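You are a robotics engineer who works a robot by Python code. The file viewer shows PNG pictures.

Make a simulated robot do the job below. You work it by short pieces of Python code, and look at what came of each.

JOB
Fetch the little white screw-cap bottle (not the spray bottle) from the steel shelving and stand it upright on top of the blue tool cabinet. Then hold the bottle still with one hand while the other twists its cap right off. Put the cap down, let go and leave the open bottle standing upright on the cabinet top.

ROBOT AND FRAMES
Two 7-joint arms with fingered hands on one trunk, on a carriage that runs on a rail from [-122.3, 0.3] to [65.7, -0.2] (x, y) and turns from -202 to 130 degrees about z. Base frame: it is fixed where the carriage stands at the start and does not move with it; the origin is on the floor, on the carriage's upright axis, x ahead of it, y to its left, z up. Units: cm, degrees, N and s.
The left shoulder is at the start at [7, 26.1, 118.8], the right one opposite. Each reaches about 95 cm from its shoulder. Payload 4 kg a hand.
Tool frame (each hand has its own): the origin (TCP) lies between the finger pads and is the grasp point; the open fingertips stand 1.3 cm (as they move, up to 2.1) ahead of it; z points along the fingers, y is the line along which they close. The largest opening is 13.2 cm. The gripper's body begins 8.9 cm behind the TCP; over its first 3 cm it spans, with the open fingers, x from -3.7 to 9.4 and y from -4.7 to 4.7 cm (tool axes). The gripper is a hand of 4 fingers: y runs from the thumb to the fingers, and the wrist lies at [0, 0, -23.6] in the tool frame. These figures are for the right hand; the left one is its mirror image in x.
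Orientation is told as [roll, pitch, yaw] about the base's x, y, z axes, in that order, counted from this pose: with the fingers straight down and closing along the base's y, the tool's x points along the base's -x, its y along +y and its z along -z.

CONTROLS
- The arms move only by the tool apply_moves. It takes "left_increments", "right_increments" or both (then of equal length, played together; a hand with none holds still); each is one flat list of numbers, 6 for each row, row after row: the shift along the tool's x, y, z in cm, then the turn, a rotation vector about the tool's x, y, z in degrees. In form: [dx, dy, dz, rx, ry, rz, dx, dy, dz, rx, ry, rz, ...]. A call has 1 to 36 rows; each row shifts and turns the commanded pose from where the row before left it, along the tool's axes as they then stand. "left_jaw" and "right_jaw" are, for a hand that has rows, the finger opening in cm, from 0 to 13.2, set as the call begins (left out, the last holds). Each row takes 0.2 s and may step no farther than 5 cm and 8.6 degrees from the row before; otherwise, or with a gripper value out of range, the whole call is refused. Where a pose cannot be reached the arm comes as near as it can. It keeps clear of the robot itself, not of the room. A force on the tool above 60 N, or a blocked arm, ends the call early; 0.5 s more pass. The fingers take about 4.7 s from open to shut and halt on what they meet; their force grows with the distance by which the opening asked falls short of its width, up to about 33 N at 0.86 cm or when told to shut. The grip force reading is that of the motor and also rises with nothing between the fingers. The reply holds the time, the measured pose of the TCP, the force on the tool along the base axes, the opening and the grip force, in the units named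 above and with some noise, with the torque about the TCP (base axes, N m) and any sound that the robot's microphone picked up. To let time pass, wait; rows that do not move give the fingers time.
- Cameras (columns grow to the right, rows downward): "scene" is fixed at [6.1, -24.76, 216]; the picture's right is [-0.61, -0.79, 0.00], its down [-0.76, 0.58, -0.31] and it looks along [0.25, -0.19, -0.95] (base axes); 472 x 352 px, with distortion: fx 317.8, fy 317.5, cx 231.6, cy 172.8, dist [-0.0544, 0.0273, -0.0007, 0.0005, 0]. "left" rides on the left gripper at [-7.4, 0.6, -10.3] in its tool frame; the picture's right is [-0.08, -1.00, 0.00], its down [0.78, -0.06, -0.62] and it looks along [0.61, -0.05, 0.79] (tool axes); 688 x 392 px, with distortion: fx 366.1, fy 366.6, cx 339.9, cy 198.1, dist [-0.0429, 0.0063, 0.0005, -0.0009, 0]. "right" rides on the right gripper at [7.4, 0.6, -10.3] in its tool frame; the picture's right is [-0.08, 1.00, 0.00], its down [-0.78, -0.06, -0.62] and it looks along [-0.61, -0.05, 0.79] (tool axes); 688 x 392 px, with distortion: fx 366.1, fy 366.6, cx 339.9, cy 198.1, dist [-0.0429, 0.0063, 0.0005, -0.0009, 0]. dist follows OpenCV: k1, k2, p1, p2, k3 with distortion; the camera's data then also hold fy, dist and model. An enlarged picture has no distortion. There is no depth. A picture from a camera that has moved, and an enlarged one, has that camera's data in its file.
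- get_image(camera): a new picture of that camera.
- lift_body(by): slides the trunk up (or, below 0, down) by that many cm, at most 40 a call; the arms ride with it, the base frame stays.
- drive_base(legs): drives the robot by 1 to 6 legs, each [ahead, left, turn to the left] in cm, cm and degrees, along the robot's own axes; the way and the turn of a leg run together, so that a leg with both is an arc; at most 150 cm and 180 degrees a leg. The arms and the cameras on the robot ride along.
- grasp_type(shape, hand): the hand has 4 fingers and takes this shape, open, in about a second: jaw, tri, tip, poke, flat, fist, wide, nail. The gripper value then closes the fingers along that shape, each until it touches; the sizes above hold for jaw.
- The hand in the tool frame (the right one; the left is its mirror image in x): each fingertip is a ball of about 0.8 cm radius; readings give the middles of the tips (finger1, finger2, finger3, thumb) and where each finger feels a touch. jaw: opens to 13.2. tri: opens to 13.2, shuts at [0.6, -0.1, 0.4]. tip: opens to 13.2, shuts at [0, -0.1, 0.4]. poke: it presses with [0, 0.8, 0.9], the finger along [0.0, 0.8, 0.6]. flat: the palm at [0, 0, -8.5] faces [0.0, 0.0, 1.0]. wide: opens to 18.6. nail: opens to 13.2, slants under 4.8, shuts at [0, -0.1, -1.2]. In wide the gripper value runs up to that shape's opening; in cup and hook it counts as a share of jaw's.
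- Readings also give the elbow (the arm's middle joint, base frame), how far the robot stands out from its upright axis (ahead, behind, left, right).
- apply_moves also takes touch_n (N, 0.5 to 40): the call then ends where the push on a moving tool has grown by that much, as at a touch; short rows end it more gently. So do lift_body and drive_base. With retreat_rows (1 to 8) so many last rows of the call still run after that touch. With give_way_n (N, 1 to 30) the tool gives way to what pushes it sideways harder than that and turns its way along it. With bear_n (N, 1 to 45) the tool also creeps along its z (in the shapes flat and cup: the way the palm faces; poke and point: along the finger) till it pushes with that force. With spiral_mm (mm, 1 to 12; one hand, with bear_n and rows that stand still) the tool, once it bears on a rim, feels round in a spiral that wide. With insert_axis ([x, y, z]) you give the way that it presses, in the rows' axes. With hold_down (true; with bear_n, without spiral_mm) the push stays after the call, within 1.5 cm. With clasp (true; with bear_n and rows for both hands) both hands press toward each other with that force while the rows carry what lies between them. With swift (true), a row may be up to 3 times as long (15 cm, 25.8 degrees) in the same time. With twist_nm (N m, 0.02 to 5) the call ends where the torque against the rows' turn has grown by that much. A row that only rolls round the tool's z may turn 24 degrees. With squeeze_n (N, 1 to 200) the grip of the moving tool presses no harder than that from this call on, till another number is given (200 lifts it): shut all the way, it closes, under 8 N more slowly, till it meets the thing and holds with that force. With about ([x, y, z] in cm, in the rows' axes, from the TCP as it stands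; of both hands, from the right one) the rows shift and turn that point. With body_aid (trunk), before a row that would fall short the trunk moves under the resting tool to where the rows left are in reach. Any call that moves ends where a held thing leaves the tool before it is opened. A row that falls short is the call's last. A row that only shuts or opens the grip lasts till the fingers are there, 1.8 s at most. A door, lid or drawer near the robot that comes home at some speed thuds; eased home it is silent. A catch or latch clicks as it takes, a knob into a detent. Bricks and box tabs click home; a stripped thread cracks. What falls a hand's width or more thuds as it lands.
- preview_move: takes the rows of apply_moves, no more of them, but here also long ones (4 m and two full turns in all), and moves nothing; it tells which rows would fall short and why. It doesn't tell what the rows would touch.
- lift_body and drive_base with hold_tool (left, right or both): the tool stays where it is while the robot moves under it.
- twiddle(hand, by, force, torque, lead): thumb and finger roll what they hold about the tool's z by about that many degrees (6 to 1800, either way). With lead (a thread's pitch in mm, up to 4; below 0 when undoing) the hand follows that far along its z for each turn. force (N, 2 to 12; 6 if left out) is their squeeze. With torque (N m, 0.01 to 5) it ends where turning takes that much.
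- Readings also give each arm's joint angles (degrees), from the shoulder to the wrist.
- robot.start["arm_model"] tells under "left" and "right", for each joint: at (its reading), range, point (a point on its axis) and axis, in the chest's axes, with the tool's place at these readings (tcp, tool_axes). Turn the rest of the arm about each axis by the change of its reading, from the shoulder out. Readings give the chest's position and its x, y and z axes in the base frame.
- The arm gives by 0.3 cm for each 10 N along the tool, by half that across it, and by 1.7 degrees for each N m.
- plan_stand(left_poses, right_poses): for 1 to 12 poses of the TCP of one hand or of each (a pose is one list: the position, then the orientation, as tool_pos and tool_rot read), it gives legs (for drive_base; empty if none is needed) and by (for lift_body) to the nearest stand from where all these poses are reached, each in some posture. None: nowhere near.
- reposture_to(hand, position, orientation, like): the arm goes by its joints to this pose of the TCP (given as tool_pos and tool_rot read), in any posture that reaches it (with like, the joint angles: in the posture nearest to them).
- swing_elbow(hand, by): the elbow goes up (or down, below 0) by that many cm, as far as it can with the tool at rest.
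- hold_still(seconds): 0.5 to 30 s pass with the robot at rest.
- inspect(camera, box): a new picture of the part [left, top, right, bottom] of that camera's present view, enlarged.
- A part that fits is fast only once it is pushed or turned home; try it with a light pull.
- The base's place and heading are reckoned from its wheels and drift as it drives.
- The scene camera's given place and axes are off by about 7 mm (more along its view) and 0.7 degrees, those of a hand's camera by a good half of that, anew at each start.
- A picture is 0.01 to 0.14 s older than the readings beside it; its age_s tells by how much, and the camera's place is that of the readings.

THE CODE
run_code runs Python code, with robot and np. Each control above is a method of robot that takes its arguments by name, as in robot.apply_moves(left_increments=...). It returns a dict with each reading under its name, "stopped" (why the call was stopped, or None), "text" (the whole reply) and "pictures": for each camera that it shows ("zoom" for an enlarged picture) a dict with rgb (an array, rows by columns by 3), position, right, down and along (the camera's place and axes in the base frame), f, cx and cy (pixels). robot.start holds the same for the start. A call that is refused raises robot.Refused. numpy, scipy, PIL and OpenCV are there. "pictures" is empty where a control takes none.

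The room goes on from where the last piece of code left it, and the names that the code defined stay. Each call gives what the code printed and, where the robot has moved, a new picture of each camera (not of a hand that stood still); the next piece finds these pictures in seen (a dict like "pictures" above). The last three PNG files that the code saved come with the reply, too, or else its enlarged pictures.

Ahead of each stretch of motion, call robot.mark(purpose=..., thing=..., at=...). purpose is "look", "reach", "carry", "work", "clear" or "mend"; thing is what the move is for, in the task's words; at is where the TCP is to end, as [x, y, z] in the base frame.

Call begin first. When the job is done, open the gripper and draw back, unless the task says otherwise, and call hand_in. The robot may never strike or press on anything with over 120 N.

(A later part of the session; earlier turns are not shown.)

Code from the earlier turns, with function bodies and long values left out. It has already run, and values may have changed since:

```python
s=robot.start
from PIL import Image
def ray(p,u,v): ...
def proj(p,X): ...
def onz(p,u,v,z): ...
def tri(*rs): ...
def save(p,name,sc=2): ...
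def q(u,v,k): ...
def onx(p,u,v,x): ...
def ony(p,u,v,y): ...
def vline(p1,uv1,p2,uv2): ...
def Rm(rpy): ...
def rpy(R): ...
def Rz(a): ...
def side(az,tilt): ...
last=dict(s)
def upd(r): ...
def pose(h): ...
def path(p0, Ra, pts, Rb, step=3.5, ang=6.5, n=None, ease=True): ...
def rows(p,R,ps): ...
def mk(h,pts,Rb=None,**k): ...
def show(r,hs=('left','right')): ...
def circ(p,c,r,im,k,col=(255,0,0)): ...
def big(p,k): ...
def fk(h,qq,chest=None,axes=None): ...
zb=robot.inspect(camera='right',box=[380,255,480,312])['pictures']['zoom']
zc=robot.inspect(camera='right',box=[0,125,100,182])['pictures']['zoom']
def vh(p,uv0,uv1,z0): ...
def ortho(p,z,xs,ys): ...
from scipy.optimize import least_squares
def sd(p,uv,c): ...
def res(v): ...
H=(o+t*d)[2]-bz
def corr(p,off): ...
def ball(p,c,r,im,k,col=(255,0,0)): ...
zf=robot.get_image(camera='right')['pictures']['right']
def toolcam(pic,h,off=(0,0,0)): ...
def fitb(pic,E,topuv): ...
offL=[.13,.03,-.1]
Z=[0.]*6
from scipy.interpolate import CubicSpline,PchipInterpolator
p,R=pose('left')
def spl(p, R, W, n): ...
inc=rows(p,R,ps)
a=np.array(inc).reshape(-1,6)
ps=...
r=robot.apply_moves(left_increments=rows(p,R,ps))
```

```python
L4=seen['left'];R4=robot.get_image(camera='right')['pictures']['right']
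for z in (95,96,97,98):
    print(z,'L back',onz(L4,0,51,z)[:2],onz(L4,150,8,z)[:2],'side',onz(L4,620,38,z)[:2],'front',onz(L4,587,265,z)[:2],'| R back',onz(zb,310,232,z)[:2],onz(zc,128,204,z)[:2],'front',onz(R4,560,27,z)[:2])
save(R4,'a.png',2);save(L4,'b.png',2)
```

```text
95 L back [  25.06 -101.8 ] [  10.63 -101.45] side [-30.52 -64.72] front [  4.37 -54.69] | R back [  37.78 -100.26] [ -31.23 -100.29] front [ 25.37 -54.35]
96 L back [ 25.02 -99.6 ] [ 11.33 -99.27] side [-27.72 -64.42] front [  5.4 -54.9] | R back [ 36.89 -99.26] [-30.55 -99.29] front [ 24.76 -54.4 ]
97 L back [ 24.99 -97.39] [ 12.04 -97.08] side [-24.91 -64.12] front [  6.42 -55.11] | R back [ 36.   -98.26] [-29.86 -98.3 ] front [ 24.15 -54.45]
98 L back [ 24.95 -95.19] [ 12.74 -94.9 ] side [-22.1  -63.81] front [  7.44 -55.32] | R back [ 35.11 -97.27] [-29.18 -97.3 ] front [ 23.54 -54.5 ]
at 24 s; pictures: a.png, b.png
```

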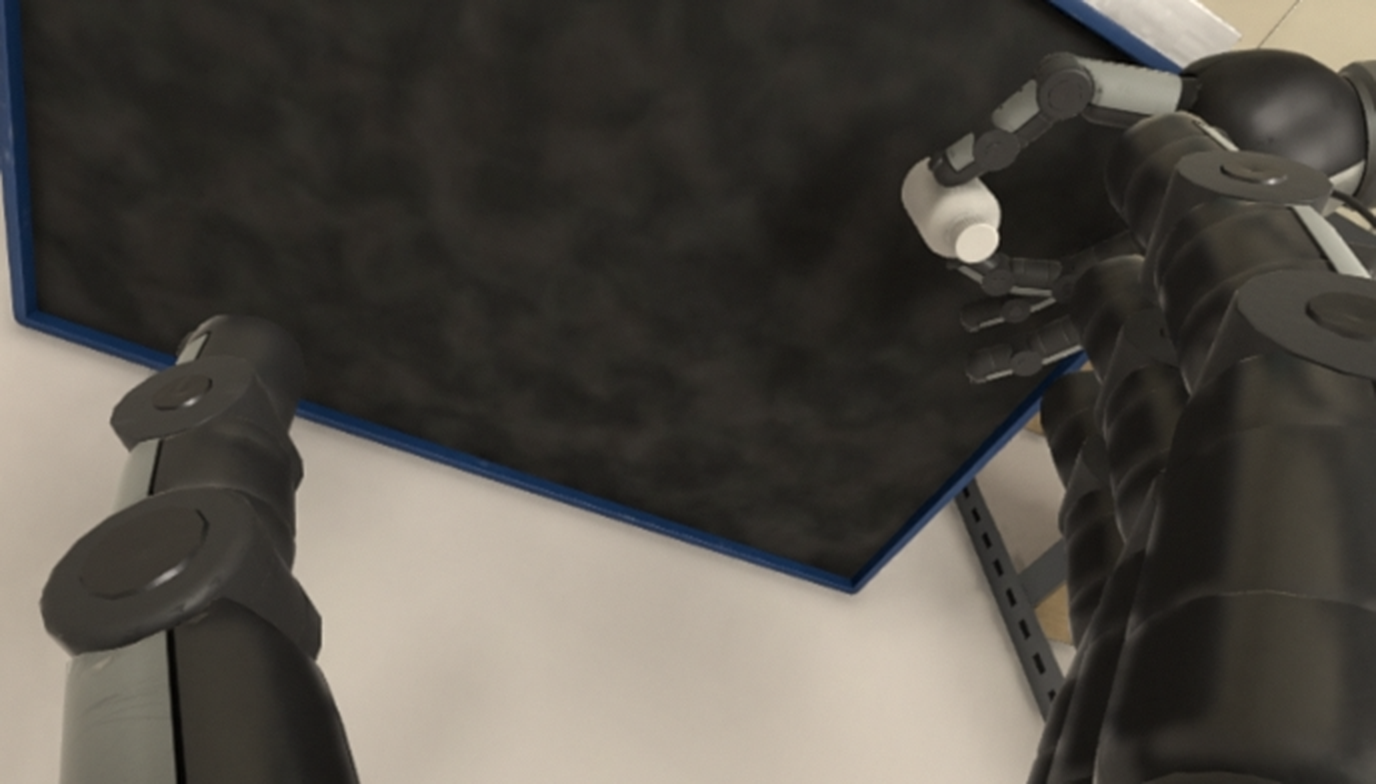

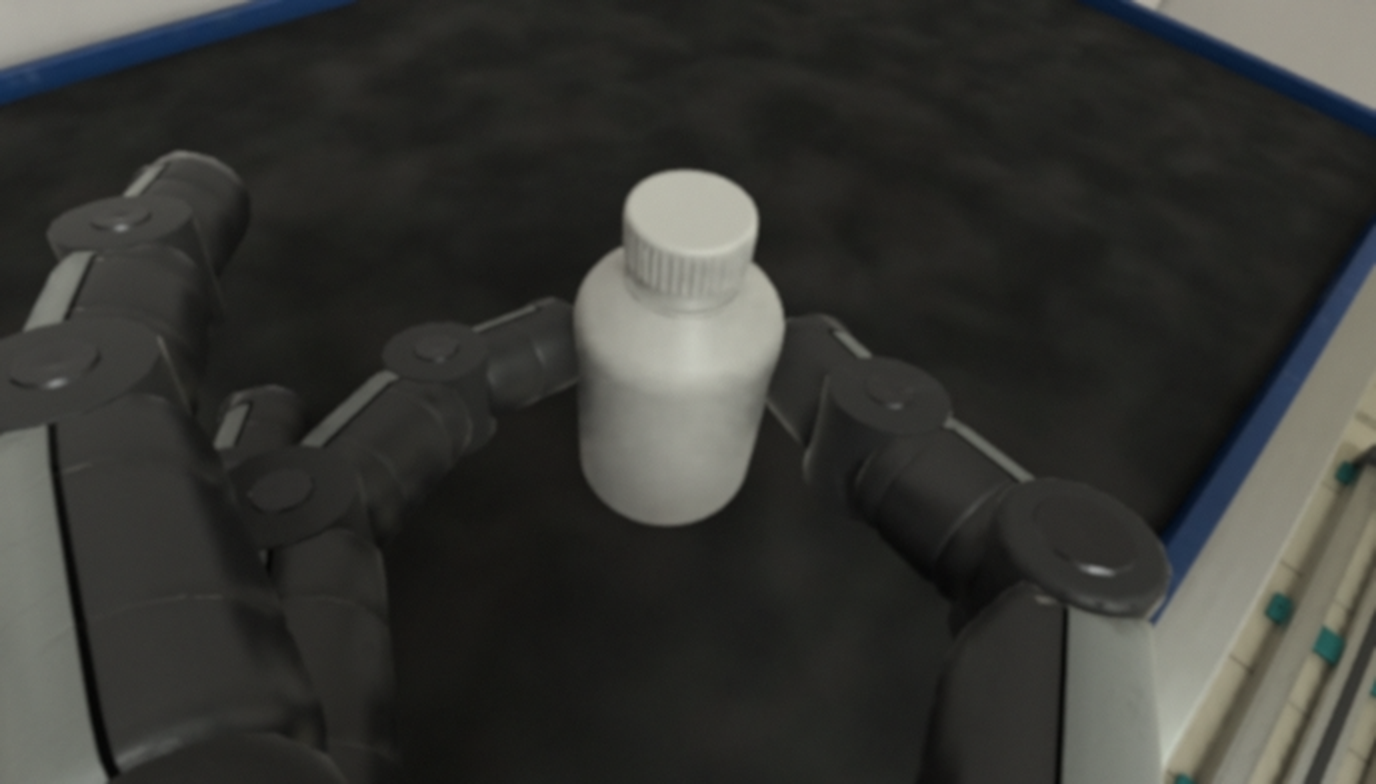

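```python
robot.mark(purpose='carry',thing='little white screw-cap bottle',at=[17,-65,99.5])
p,R=pose('left')
ps=[(np.array([17.6,-64.5,103.9]),R),(np.array([17.2,-64.9,102.6]),R),(np.array([17,-65,101.3]),R),(np.array([17,-65,100.7]),R)]+[(np.array([17,-65,100.7-.15*i]),R) for i in range(1,19)]
r=robot.apply_moves(left_increments=rows(p,R,ps),touch_n=2.5);show(r,['left'])
zi=robot.inspect(camera='right',box=[370,40,545,140])['pictures']['zoom']
```

```text
t 27.9 stopped stopped in row 14 (left hand): the force on the tool changed by as much as was asked; the commanded pose now lies on the row's line, as far along as the tool got
left {'tool_pos': [16.95, -65.01, 99.72], 'tool_rot': [0.3, -75.9, -134.7], 'ft_force': [-0.7, 0.7, 1.3], 'ft_torque': [0.01, 0.0, 0.01], 'gripper_width': 2.94, 'gripper_force': 15.1, 'shape': 'tip', 'fingertips': [[-2.27, 7.79, 0.3], [0.0, 2.16, 0.52], [2.28, 7.75, 0.21], [-0.04, -2.3, 0.33]], 'touch': [None, [0.01, 1.67, 0.51], None, [0.04, -1.73, 0.37]], 'joint angles': [83.7, -13.0, -97.7, 66.6, -136.6, 8.1, -45.6], 'elbow': [58.78, -29.11, 114.7]}
{"left joints allow a turn about the tool's z of": [160.0, -170.0], 'trunk travel left (down, up)': [-66.7, 27.3], 'robot x, y, heading': [24.78, 0.06, -59.9], 'chest position': [24.71, -0.05, 119.08], 'stopped in row 14 (left hand)': "the force on the tool changed by as much as was asked; the commanded pose now lies on the row's line, as far along as the tool got"}
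at 28 s; pictures: scene, left, 038_zoom.png
```

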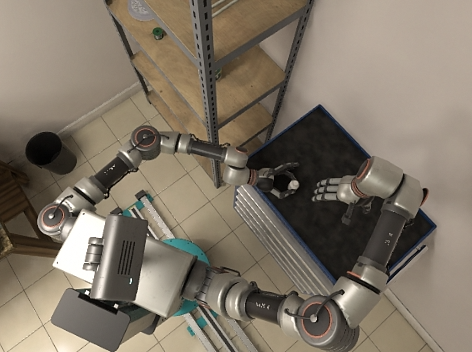

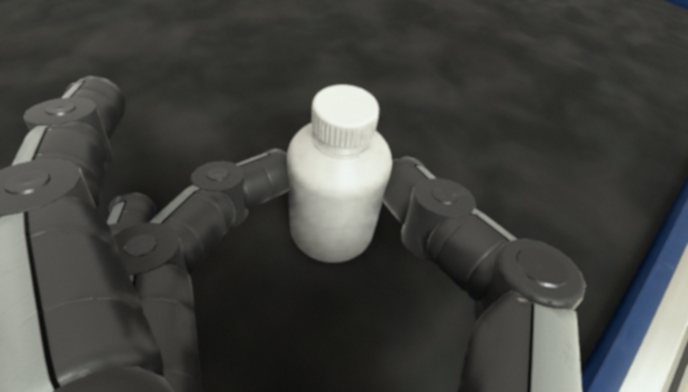

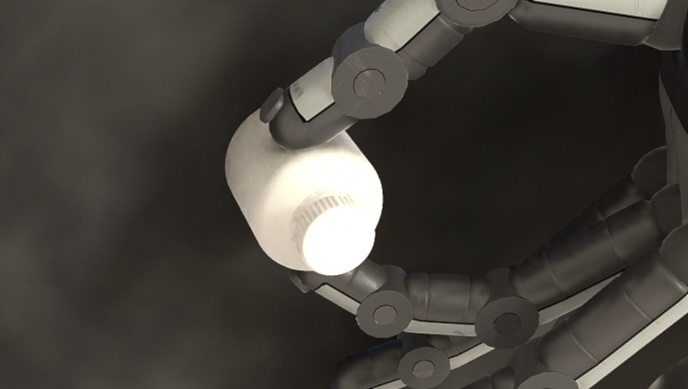

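```python
pL,RL=pose('left')
cap=pL+RL@[0,-.06,.42];cap[2]=102.6;print(cap)
Rr=Rm([0,0,50])
tgt=cap+[0,0,4.5]
inc=mk('right',[[14,-65,124],tgt+[0,0,8],tgt],Rr,step=3,ang=7)
t=robot.preview_move(right_increments=inc)['text'];print(len(inc)//6,t)
if t.startswith('every row'):
    robot.mark(purpose='reach',thing='cap of the little white bottle',at=list(cap+[0,0,.1]))
    r=robot.grasp_type(shape='tip',hand='right');upd(r)
    r=robot.apply_moves(right_increments=inc,right_jaw=4.0,left_increments=[0.]*len(inc),left_jaw=4.2);show(r)
    zj=robot.inspect(camera='right',box=[165,60,515,260])['pictures']['zoom']
    zk=robot.inspect(camera='left',box=[165,70,515,270])['pictures']['zoom']
    save(zj,'a.png',2);save(zk,'b.png',2)
```

```text
[ 16.62 -65.26 102.6 ]
20 every row is in reach
right fingertips at the last pose, as now bent (base frame): [[9.5, -62.3, 106.6], [11.0, -60.6, 106.6], [12.5, -58.8, 106.6], [22.4, -70.2, 106.7]]
t 33.1 stopped None
left {'tool_pos': [16.95, -65.03, 99.68], 'tool_rot': [0.3, -75.9, -134.7], 'ft_force': [0.1, -0.2, -0.3], 'ft_torque': [0.01, 0.03, 0.0], 'gripper_width': 4.15, 'gripper_force': 0.0, 'shape': 'tip', 'fingertips': [[-2.28, 10.24, -1.18], [0.01, 2.91, 0.62], [2.25, 10.31, -1.26], [-0.11, -3.1, 0.4]], 'joint angles': [83.7, -13.0, -97.8, 66.6, -136.6, 8.0, -45.6], 'elbow': [58.7, -29.11, 114.52]}
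right {'tool_pos': [16.67, -65.38, 107.06], 'tool_rot': [-0.2, 0.1, 50.1], 'ft_force': [0.3, -0.1, 0.1], 'ft_torque': [0.01, 0.0, -0.02], 'gripper_width': 4.0, 'gripper_force': 0.0, 'shape': 'tip', 'fingertips': [[2.32, 10.05, -1.08], [0.01, 2.79, 0.55], [-2.35, 10.1, -1.08], [0.01, -2.96, 0.3]], 'joint angles': [-33.5, 129.6, 24.7, 93.8, -57.8, 74.1, -0.7], 'elbow': [-10.54, -47.26, 138.25]}
{"left joints allow a turn about the tool's z of": [160.0, -170.0], "right joints allow a turn about the tool's z of": [180.0, -180.0], 'trunk travel left (down, up)': [-66.7, 27.3], 'robot x, y, heading': [24.78, 0.06, -59.9], 'chest position': [24.69, -0.07, 119.1]}
at 33 s; pictures: scene, right, left, a.png, b.png
```

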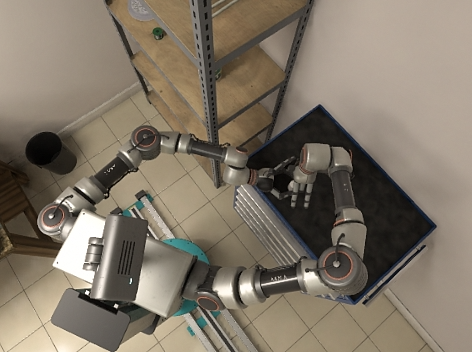

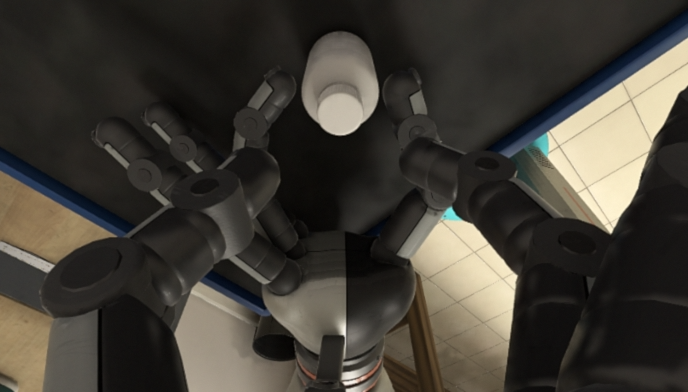

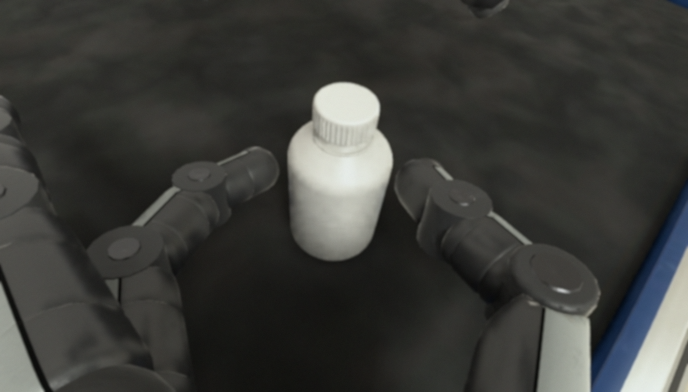

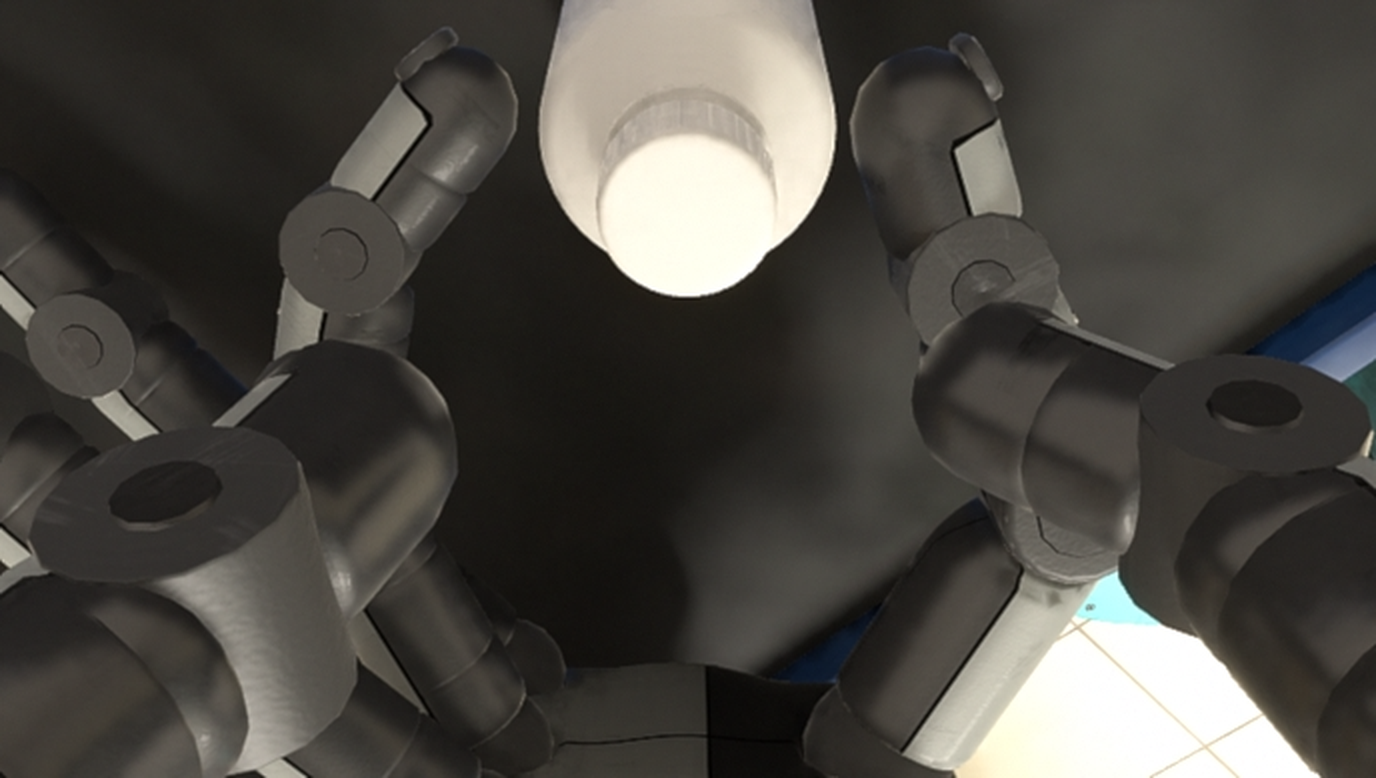

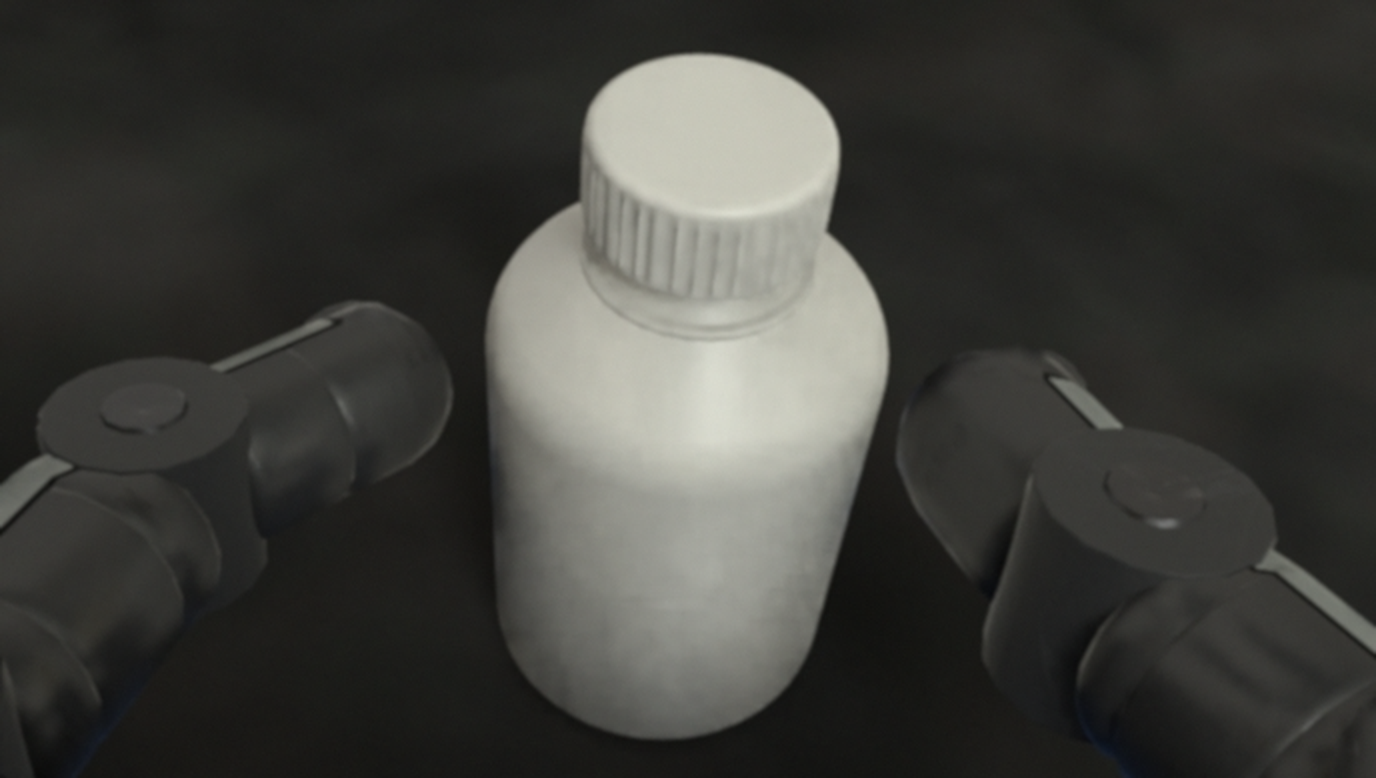

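```python
tips=np.array(last['right_fingertips']);tips0=np.array(s['right_fingertips'])
def rd(c,uv,X):
    o,d=ray(c,*q(*uv,2));v=X-o;return np.linalg.norm(v-d*(v@d))
obs=[(zj,tips[1],.8,[(914,385),(940,325),(1000,303),(935,450)]),(zj,tips[3],.88,[(456,445),(420,372),(345,341),(440,500)]),
     (zf,tips0[0],.8,[(1106,168),(1125,130),(1165,112)]),(zf,tips0[1],.8,[(1070,305),(1085,272),(1120,257)]),(zf,tips0[3],.88,[(303,368),(285,330),(240,315)])]
def res(v):
    return [rd(toolcam(pic,'right',v),uv,X)-r_ for pic,X,r_,uvs in obs for uv in uvs]
f=least_squares(res,[0,.3,.5]);offR=f.x;print(offR,f.fun)
c=toolcam(zj,'right',offR)
for z in (4.2,4.46,4.7):
    print(z,onz(c,*q(687,216,2),z),'dia',np.linalg.norm(onz(c,*q(597,216,2),z+.08)-onz(c,*q(777,212,2),z+.08)))
pR,RR=pose('right');pL,RL=pose('left')
print('expected',RR.T@(cap-pR))
def wcam(pic,h):
    c=toolcam(pic,h,offL if h=='left' else offR);p,R=pose(h)
    c['position']=p+R@c['position']
    for k in('along','right','down'): c[k]=R@c[k]
    return c
v,e=fitb(wcam(zk,'left'),[(487,400),(496,590),(880,400),(825,600)],(711,135));print(v,e,[RL.T@(v+[0,0,h]-pL) for h in (0,3.5,H)])
print(tri(ray(wcam(zk,'left'),*q(711,135,2)),ray(wcam(zj,'right'),*q(687,216,2))))
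im=big(zj,2)
for tp in last['left_fingertips']: ball(wcam(zj,'right'),pL+RL@tp,.8,im,2,(0,255,0))
for tp in tips: ball(c,tp,.8,im,2,(0,255,0))
circ(wcam(zj,'right'),cap,.97,im,2)
Image.fromarray(im).save('a.png')
```

```text
[-0.    0.27  0.79] [-0.02  0.   -0.05 -0.01  0.06  0.05  0.06  0.03  0.05  0.07  0.02 -0.02
 -0.01 -0.02 -0.04 -0.07 -0.04]
4.2 [0.14 0.03 4.2 ] dia 1.948501983777164
4.46 [0.02 0.02 4.46] dia 1.9843823077572165
4.7 [-0.09  0.01  4.7 ] dia 2.017502606815726
expected [-0.07  0.13  4.46]
[ 16.62 -65.31  96.26] [-0.    0.01 -0.01 -0.01 -0.02 -0.  ] [array([ 3.22, -0.04,  1.25]), array([-0.18, -0.04,  0.39]), array([-3.11, -0.04, -0.34])]
(array([ 16.58, -65.4 , 102.7 ]), [0.05318894287609275, 0.05318894287608708])
at 33 s; pictures: a.png
```

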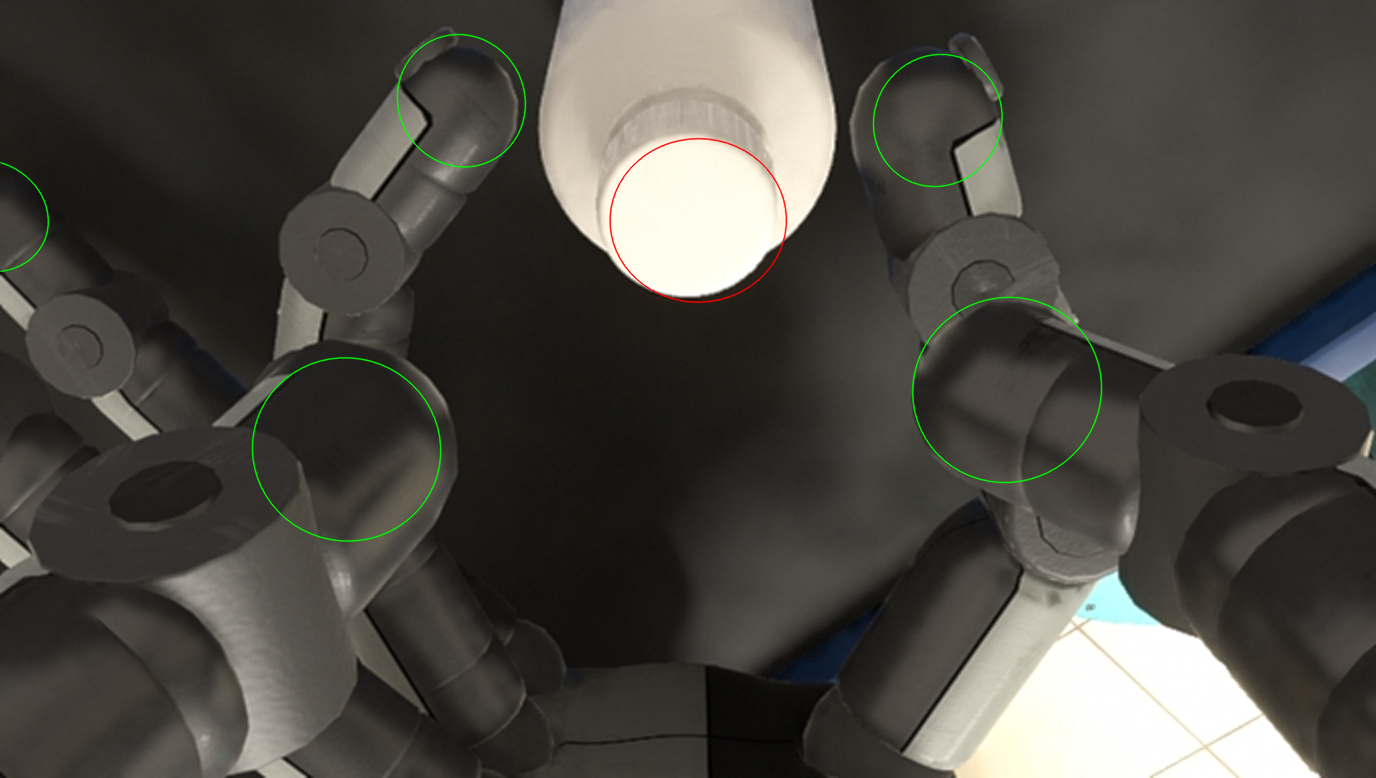

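```python
robot.mark(purpose='reach',thing='cap of the little white bottle',at=[16.6,-65.35,102.7])
inc=[]
for dz in (.6,1.0,1.1,.9,.55,.23): inc+=[0,.05*dz/4.38,dz,0,0,0]
r=robot.apply_moves(right_increments=inc,right_jaw=2.9,left_increments=[0.]*len(inc),left_jaw=0,squeeze_n=28);show(r)
def look(boxL=[200,20,490,185],boxR=[195,90,485,255]):
    a=robot.inspect(camera='right',box=boxR)['pictures']['zoom']
    b=robot.inspect(camera='left',box=boxL)['pictures']['zoom']
    save(a,'a.png',2);save(b,'b.png',2);return a,b
zj,zk=look()
```

```text
t 34.7 stopped None
left {'tool_pos': [16.97, -65.0, 99.72], 'tool_rot': [0.4, -75.9, -134.8], 'ft_force': [-0.1, -0.8, 0.2], 'ft_torque': [0.0, -0.02, -0.02], 'gripper_width': 2.94, 'gripper_force': 28.1, 'shape': 'tip', 'fingertips': [[-2.3, 8.93, -0.14], [-0.01, 2.18, 0.54], [2.26, 8.71, -0.12], [0.03, -2.23, 0.35]], 'touch': [None, [0.06, 1.68, 0.49], None, [0.02, -1.72, 0.28]], 'joint angles': [83.7, -13.0, -97.8, 66.6, -136.6, 8.0, -45.6], 'elbow': [58.7, -29.11, 114.52]}
right {'tool_pos': [16.64, -65.3, 102.7], 'tool_rot': [-0.3, 0.0, 50.0], 'ft_force': [-0.7, 0.3, 0.1], 'ft_torque': [0.0, 0.0, 0.01], 'gripper_width': 2.9, 'gripper_force': 0.1, 'shape': 'tip', 'fingertips': [[2.28, 10.27, -1.18], [-0.03, 2.26, 0.45], [-2.33, 10.18, -1.27], [-0.01, -2.47, 0.39]], 'joint angles': [-37.4, 129.2, 23.4, 95.5, -59.9, 68.6, 0.6], 'elbow': [-10.08, -47.99, 136.72]}
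{"left joints allow a turn about the tool's z of": [160.0, -170.0], "right joints allow a turn about the tool's z of": [180.0, -180.0], 'trunk travel left (down, up)': [-66.7, 27.3], 'robot x, y, heading': [24.78, 0.06, -59.9], 'chest position': [24.7, -0.03, 119.09]}
at 35 s; pictures: scene, right, left, a.png, b.png
```

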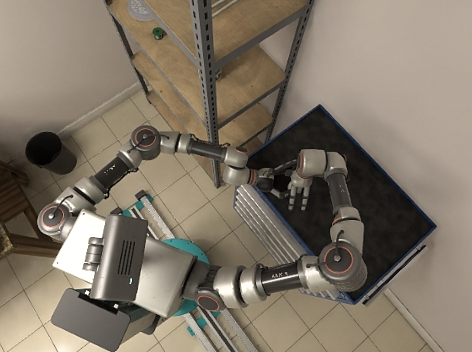

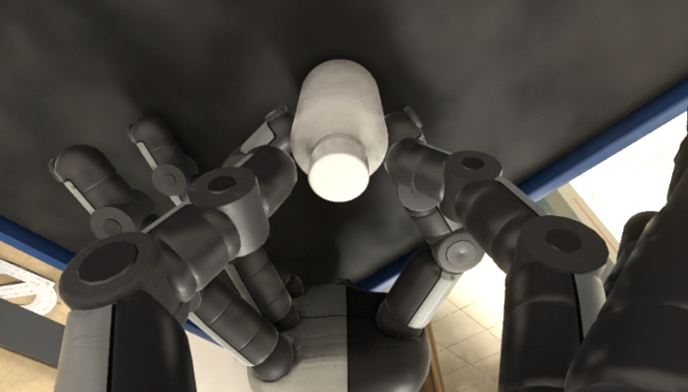

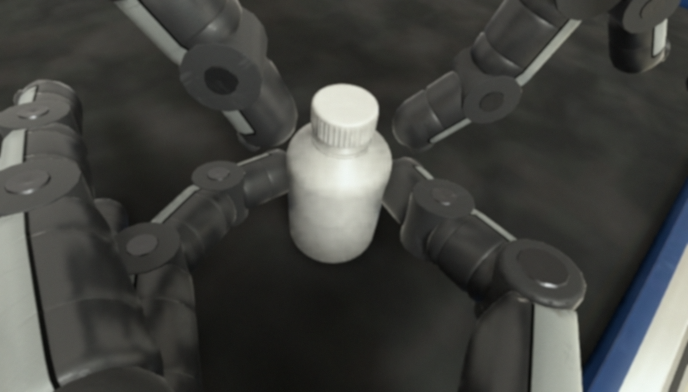

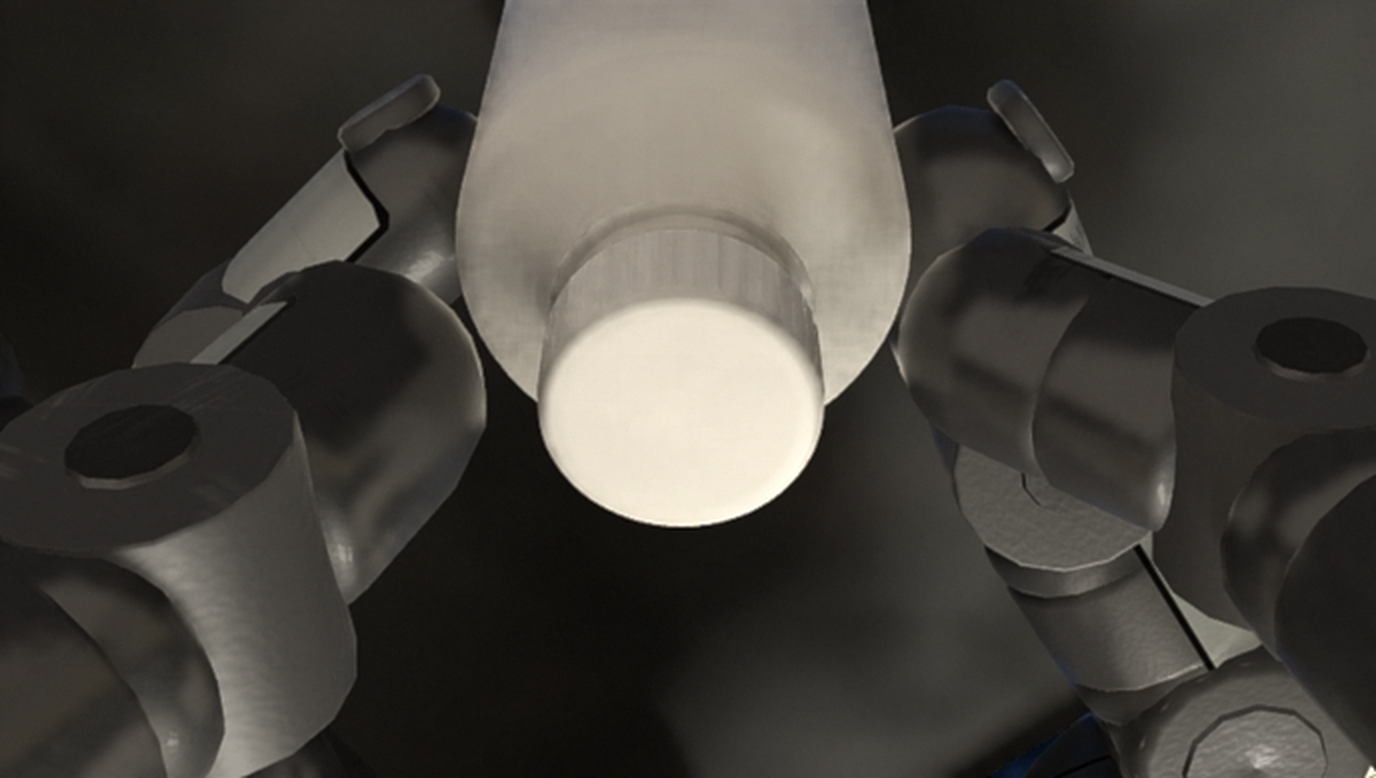

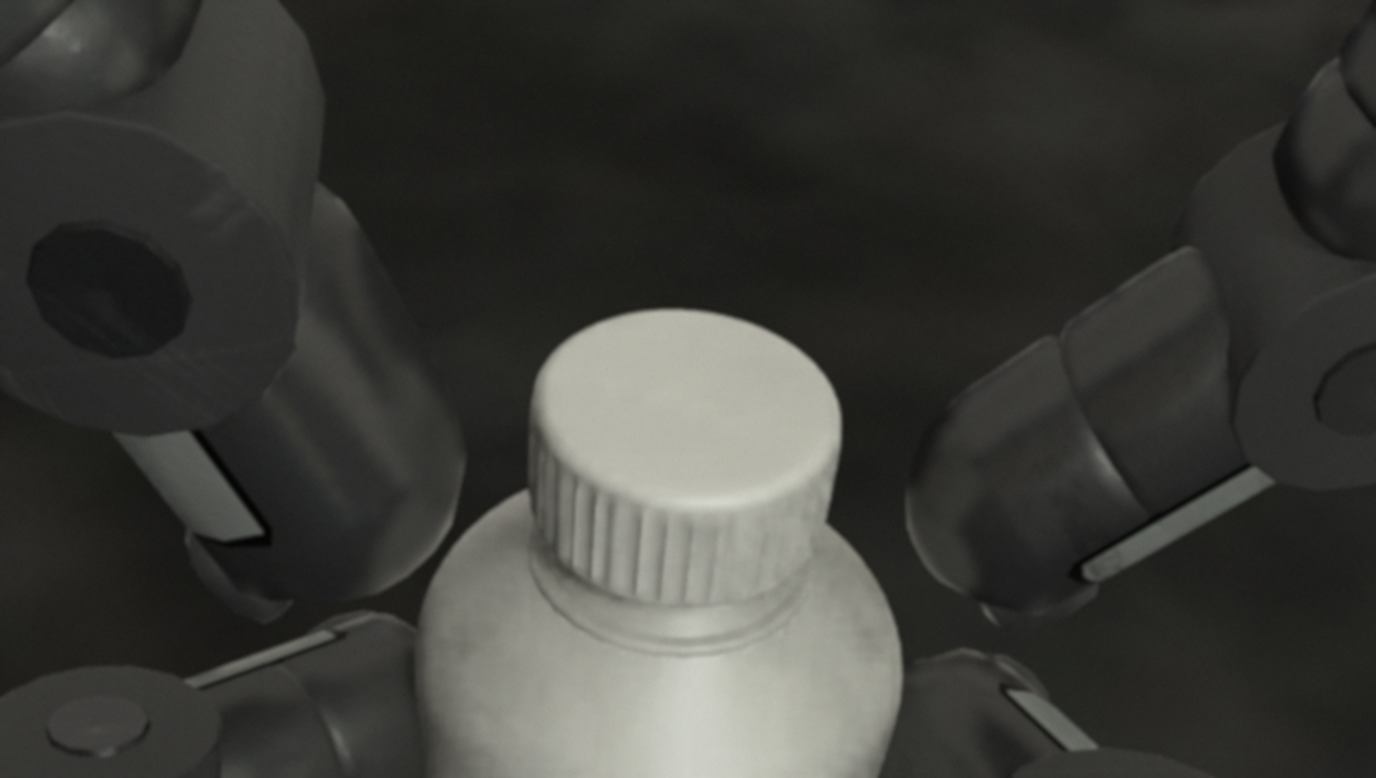

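```python
robot.mark(purpose='work',thing='cap of the little white bottle',at=[16.6,-65.35,103.2])
r=robot.apply_moves(right_increments=[.07,0,-.18,0,0,0]+Z*2,right_jaw=0,squeeze_n=12);show(r)
zj0,zk0=look()
r=robot.twiddle(hand='right',by=-120,force=12,lead=-2.5);show(r);print(r['text'][:400])
zj,zk=look()
```

```text
t 35.8 stopped None
left {'tool_pos': [16.95, -65.03, 99.71], 'tool_rot': [0.3, -76.1, -134.7], 'ft_force': [0.1, 0.1, 0.9], 'mean force': [-0.2, 0.15, 0.0], 'ft_torque': [0.01, 0.02, 0.01], 'gripper_width': 2.94, 'gripper_force': 28.4, 'shape': 'tip', 'fingertips': [[-2.3, 7.82, 0.25], [-0.01, 2.18, 0.54], [2.3, 7.93, 0.46], [0.03, -2.23, 0.35]], 'touch': [None, [0.03, 1.69, 0.52], None, [0.02, -1.77, 0.26]], 'joint angles': [83.7, -13.0, -97.8, 66.6, -136.6, 8.0, -45.6], 'elbow': [58.52, -29.73, 114.7]}
right {'tool_pos': [16.65, -65.39, 102.85], 'tool_rot': [-0.3, 0.0, 50.0], 'ft_force': [-0.1, 0.3, -0.3], 'mean force': [-0.12, 0.01, -0.39], 'ft_torque': [0.0, -0.02, 0.04], 'gripper_width': 1.52, 'gripper_force': 12.2, 'shape': 'tip', 'fingertips': [[2.21, 10.0, -0.93], [0.03, 1.5, 0.51], [-2.28, 9.92, -0.89], [0.0, -1.72, 0.29]], 'touch': [None, [-0.01, 1.0, 0.39], None, [0.08, -1.03, 0.37]], 'joint angles': [-37.3, 129.3, 23.4, 95.4, -59.8, 68.8, 0.5], 'elbow': [-10.08, -47.99, 136.72]}
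{"right joints allow a turn about the tool's z of": [180.0, -180.0], 'trunk travel left (down, up)': [-66.7, 27.3], 'robot x, y, heading': [24.78, 0.06, -59.9], 'chest position': [24.71, -0.07, 119.1]}
t 52.5 stopped None
left {'tool_pos': [17.14, -65.15, 99.65], 'tool_rot': [-0.7, -76.0, -133.4], 'ft_force': [1.2, -0.1, -0.2], 'mean force': [1.24, -1.43, 0.73], 'ft_torque': [0.03, -0.01, 0.0], 'gripper_width': 2.89, 'gripper_force': 27.9, 'shape': 'tip', 'fingertips': [[-2.3, 7.74, 0.29], [-0.01, 2.18, 0.54], [2.3, 7.93, 0.46], [0.03, -2.23, 0.35]], 'touch': [None, [-0.05, 1.58, 0.54], None, [0.01, -1.68, 0.28]], 'joint angles': [83.8, -13.0, -97.8, 66.4, -136.3, 8.0, -45.4], 'elbow': [58.73, -29.28, 114.83]}
right {'tool_pos': [16.33, -64.96, 102.75], 'tool_rot': [-0.2, 0.1, 129.5], 'ft_force': [0.1, 0.6, 0.6], 'mean force': [-0.98, 1.43, -0.05], 'ft_torque': [-0.03, -0.01, -0.02], 'gripper_width': 2.49, 'gripper_force': 0.0, 'shape': 'tip', 'fingertips': [[2.3, 10.16, -1.13], [0.02, 2.08, 0.52], [-2.28, 10.16, -1.2], [0.0, -2.18, 0.35]], 'joint angles': [-40.4, 124.9, 30.5, 95.9, -64.6, 73.3, -76.5], 'elbow': [-11.68, -48.63, 134.48]}
{'trunk travel left (down, up)': [-66.7, 27.3], 'robot x, y, heading': [24.78, 0.06, -59.9], 'chest position': [24.71, -0.08, 119.1], 'fingers rolled': -120.0, 'strokes': 3}
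t: 52.5
left_tool_pos: [17.14, -65.15, 99.65]
left_tool_rot: [-0.7, -76.0, -133.4]
left_ft_force: [1.2, -0.1, -0.2]
left_mean force: [1.24, -1.43, 0.73]
left_ft_torque: [0.03, -0.01, 0.0]
left_gripper_width: 2.89
left_gripper_force: 27.9
left_shape: tip
left_fingertips: [[-2.3, 7.74, 0.29], [-0.01, 2.18, 0.54], [2.3, 7.93, 0.46], [0.03, -2.23, 0.35]]
left_touch: [-, [-0.05, 1.58, 0.54], -, [0.01,
at 53 s; pictures: scene, right, a.png, b.png
```

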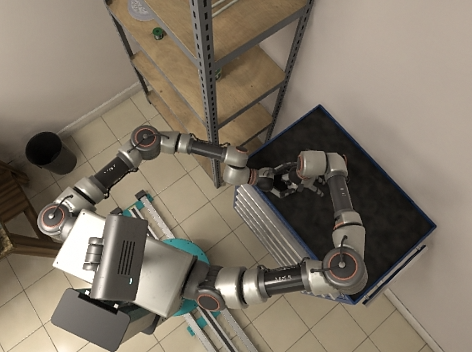

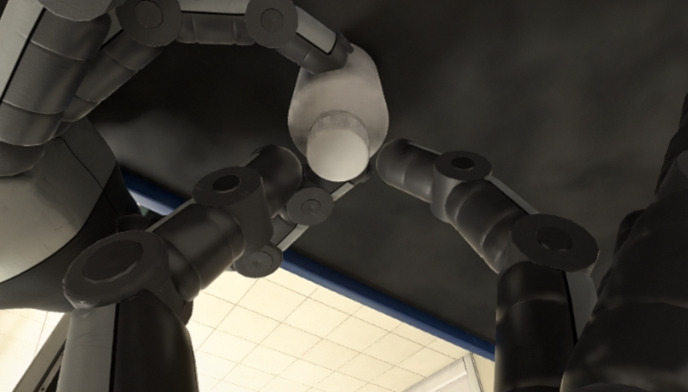

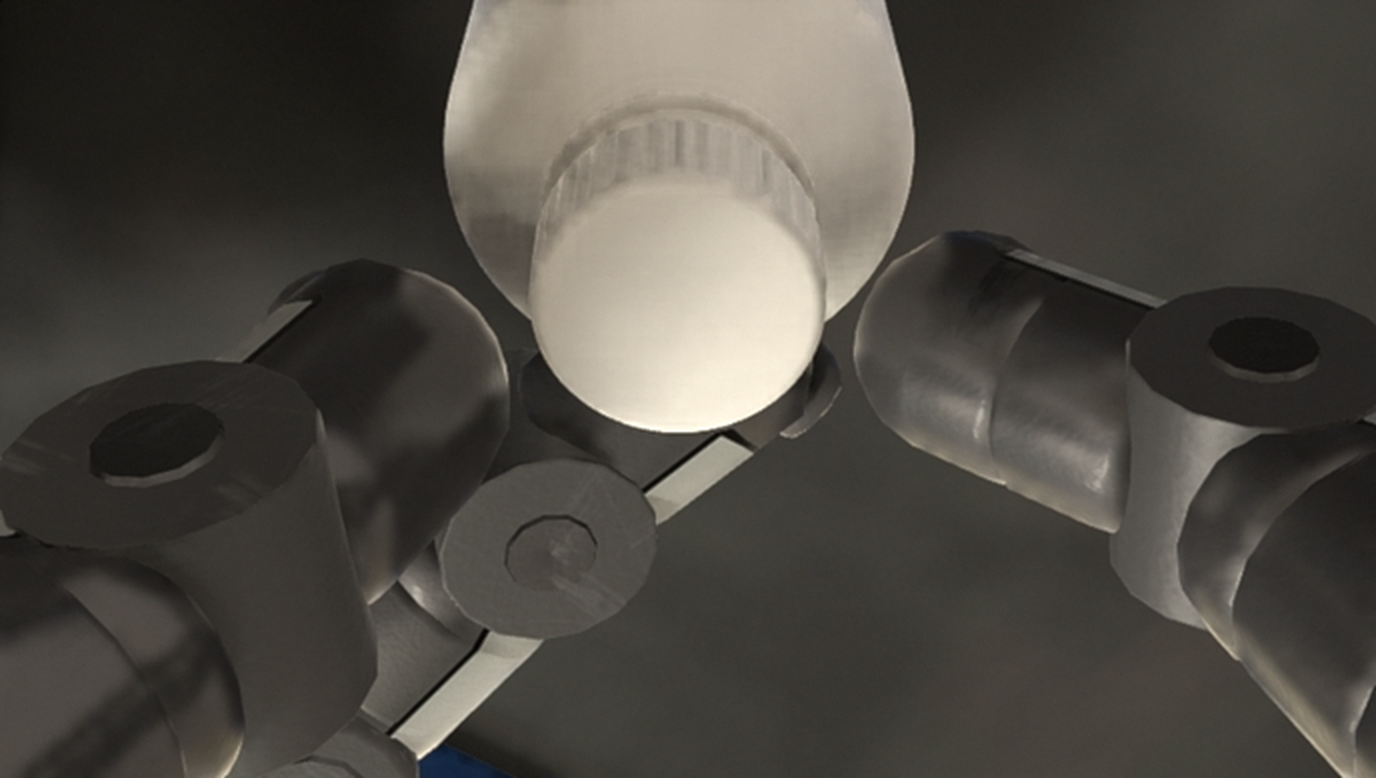

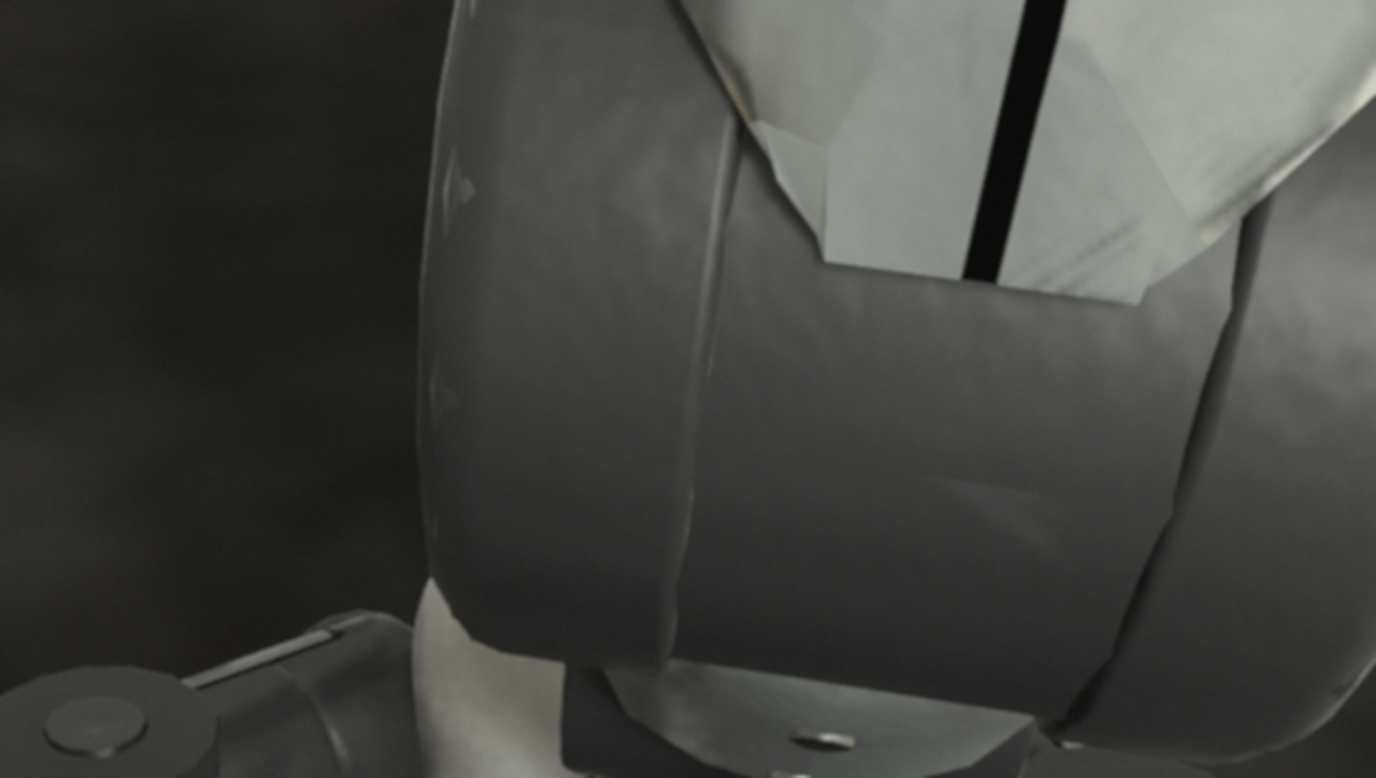

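```python
print(r['text'][-700:])
a=robot.get_image(camera='left');print(a['text']);save(a['pictures']['left'],'a.png',1.5)
zs2=robot.inspect(camera='scene',box=[250,135,350,210])['pictures']['zoom'];save(zs2,'b.png',2.5)
c=toolcam(zj,'right',offR)
for z in (-.1,.1,.3): print(z,onz(c,*q(679,303,2),z),'dia',np.linalg.norm(onz(c,*q(529,310,2),z+.08)-onz(c,*q(827,300,2),z+.08)))
Image.fromarray(np.vstack([zj0['rgb'],zk0['rgb']])).save('c.png')
for h in('left','right'): print(fk(h,last[h+'_joint angles'])[:3])
```

```text
102.75]
right_tool_rot: [-0.2, 0.1, 129.5]
right_ft_force: [0.1, 0.6, 0.6]
right_mean force: [-0.98, 1.43, -0.05]
right_ft_torque: [-0.03, -0.01, -0.02]
right_gripper_width: 2.49
right_gripper_force: 0.0
right_shape: tip
right_fingertips: [[2.3, 10.16, -1.13], [0.02, 2.08, 0.52], [-2.28, 10.16, -1.2], [0.0, -2.18, 0.35]]
right_joint angles: [-40.4, 124.9, 30.5, 95.9, -64.6, 73.3, -76.5]
right_elbow: [-11.68, -48.63, 134.48]
trunk travel left (down, up): [-66.7, 27.3]
robot x, y, heading: [24.78, 0.06, -59.9]
stands out: [62.0, 95.3, 59.7, 151.2]
chest position: [24.71, -0.08, 119.1]
chest axes: [[0.5022, -0.8648, 0.0], [0.8648, 0.5022, 0.0], [0.0, 0.0, 1.0]]
fingers rolled: -120.0
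strokes: 3
taken
-0.1 [ 0.85  0.03 -0.1 ] dia 1.9893845417838874
0.1 [0.73 0.02 0.1 ] dia 2.0299037993035443
0.3 [0.61 0.01 0.3 ] dia 2.0704230568232007
(array([[ 44.47,   3.3 , 119.1 ],
       [ 50.8 ,   6.97, 119.1 ],
       [ 54.06,  -3.65, 117.92],
       [ 58.69, -29.33, 114.83],
       [ 52.72, -38.45, 113.14],
       [ 33.16, -48.76, 105.52],
       [ 29.44, -52.58, 104.18]]), array([[-0.86, -0.5 ,  0.  ],
       [ 0.05, -0.09,  0.99],
       [-0.29,  0.95,  0.11],
       [ 0.08,  0.13, -0.99],
       [ 0.76,  0.64,  0.14],
       [ 0.39, -0.62,  0.68],
       [ 0.68,  0.7 ,  0.24]]), array([ 17.16, -65.19,  99.78]))
(array([[ 11.97, -15.57, 119.1 ],
       [  5.65, -19.25, 119.1 ],
       [ -0.2 , -27.43, 123.98],
       [-11.59, -48.59, 134.58],
       [ -4.89, -57.18, 132.84],
       [ 16.22, -64.95, 126.46],
       [ 16.24, -64.94, 120.96]]), array([[-0.86, -0.5 ,  0.  ],
       [-0.38,  0.66,  0.65],
       [-0.52, -0.73,  0.44],
       [ 0.46,  0.19,  0.87],
       [ 0.77, -0.58, -0.28],
       [ 0.6 ,  0.8 ,  0.  ],
       [ 0.  ,  0.  , -1.  ]]), array([ 16.32, -64.93, 102.83]))
at 53 s; pictures: a.png, b.png, c.png
```

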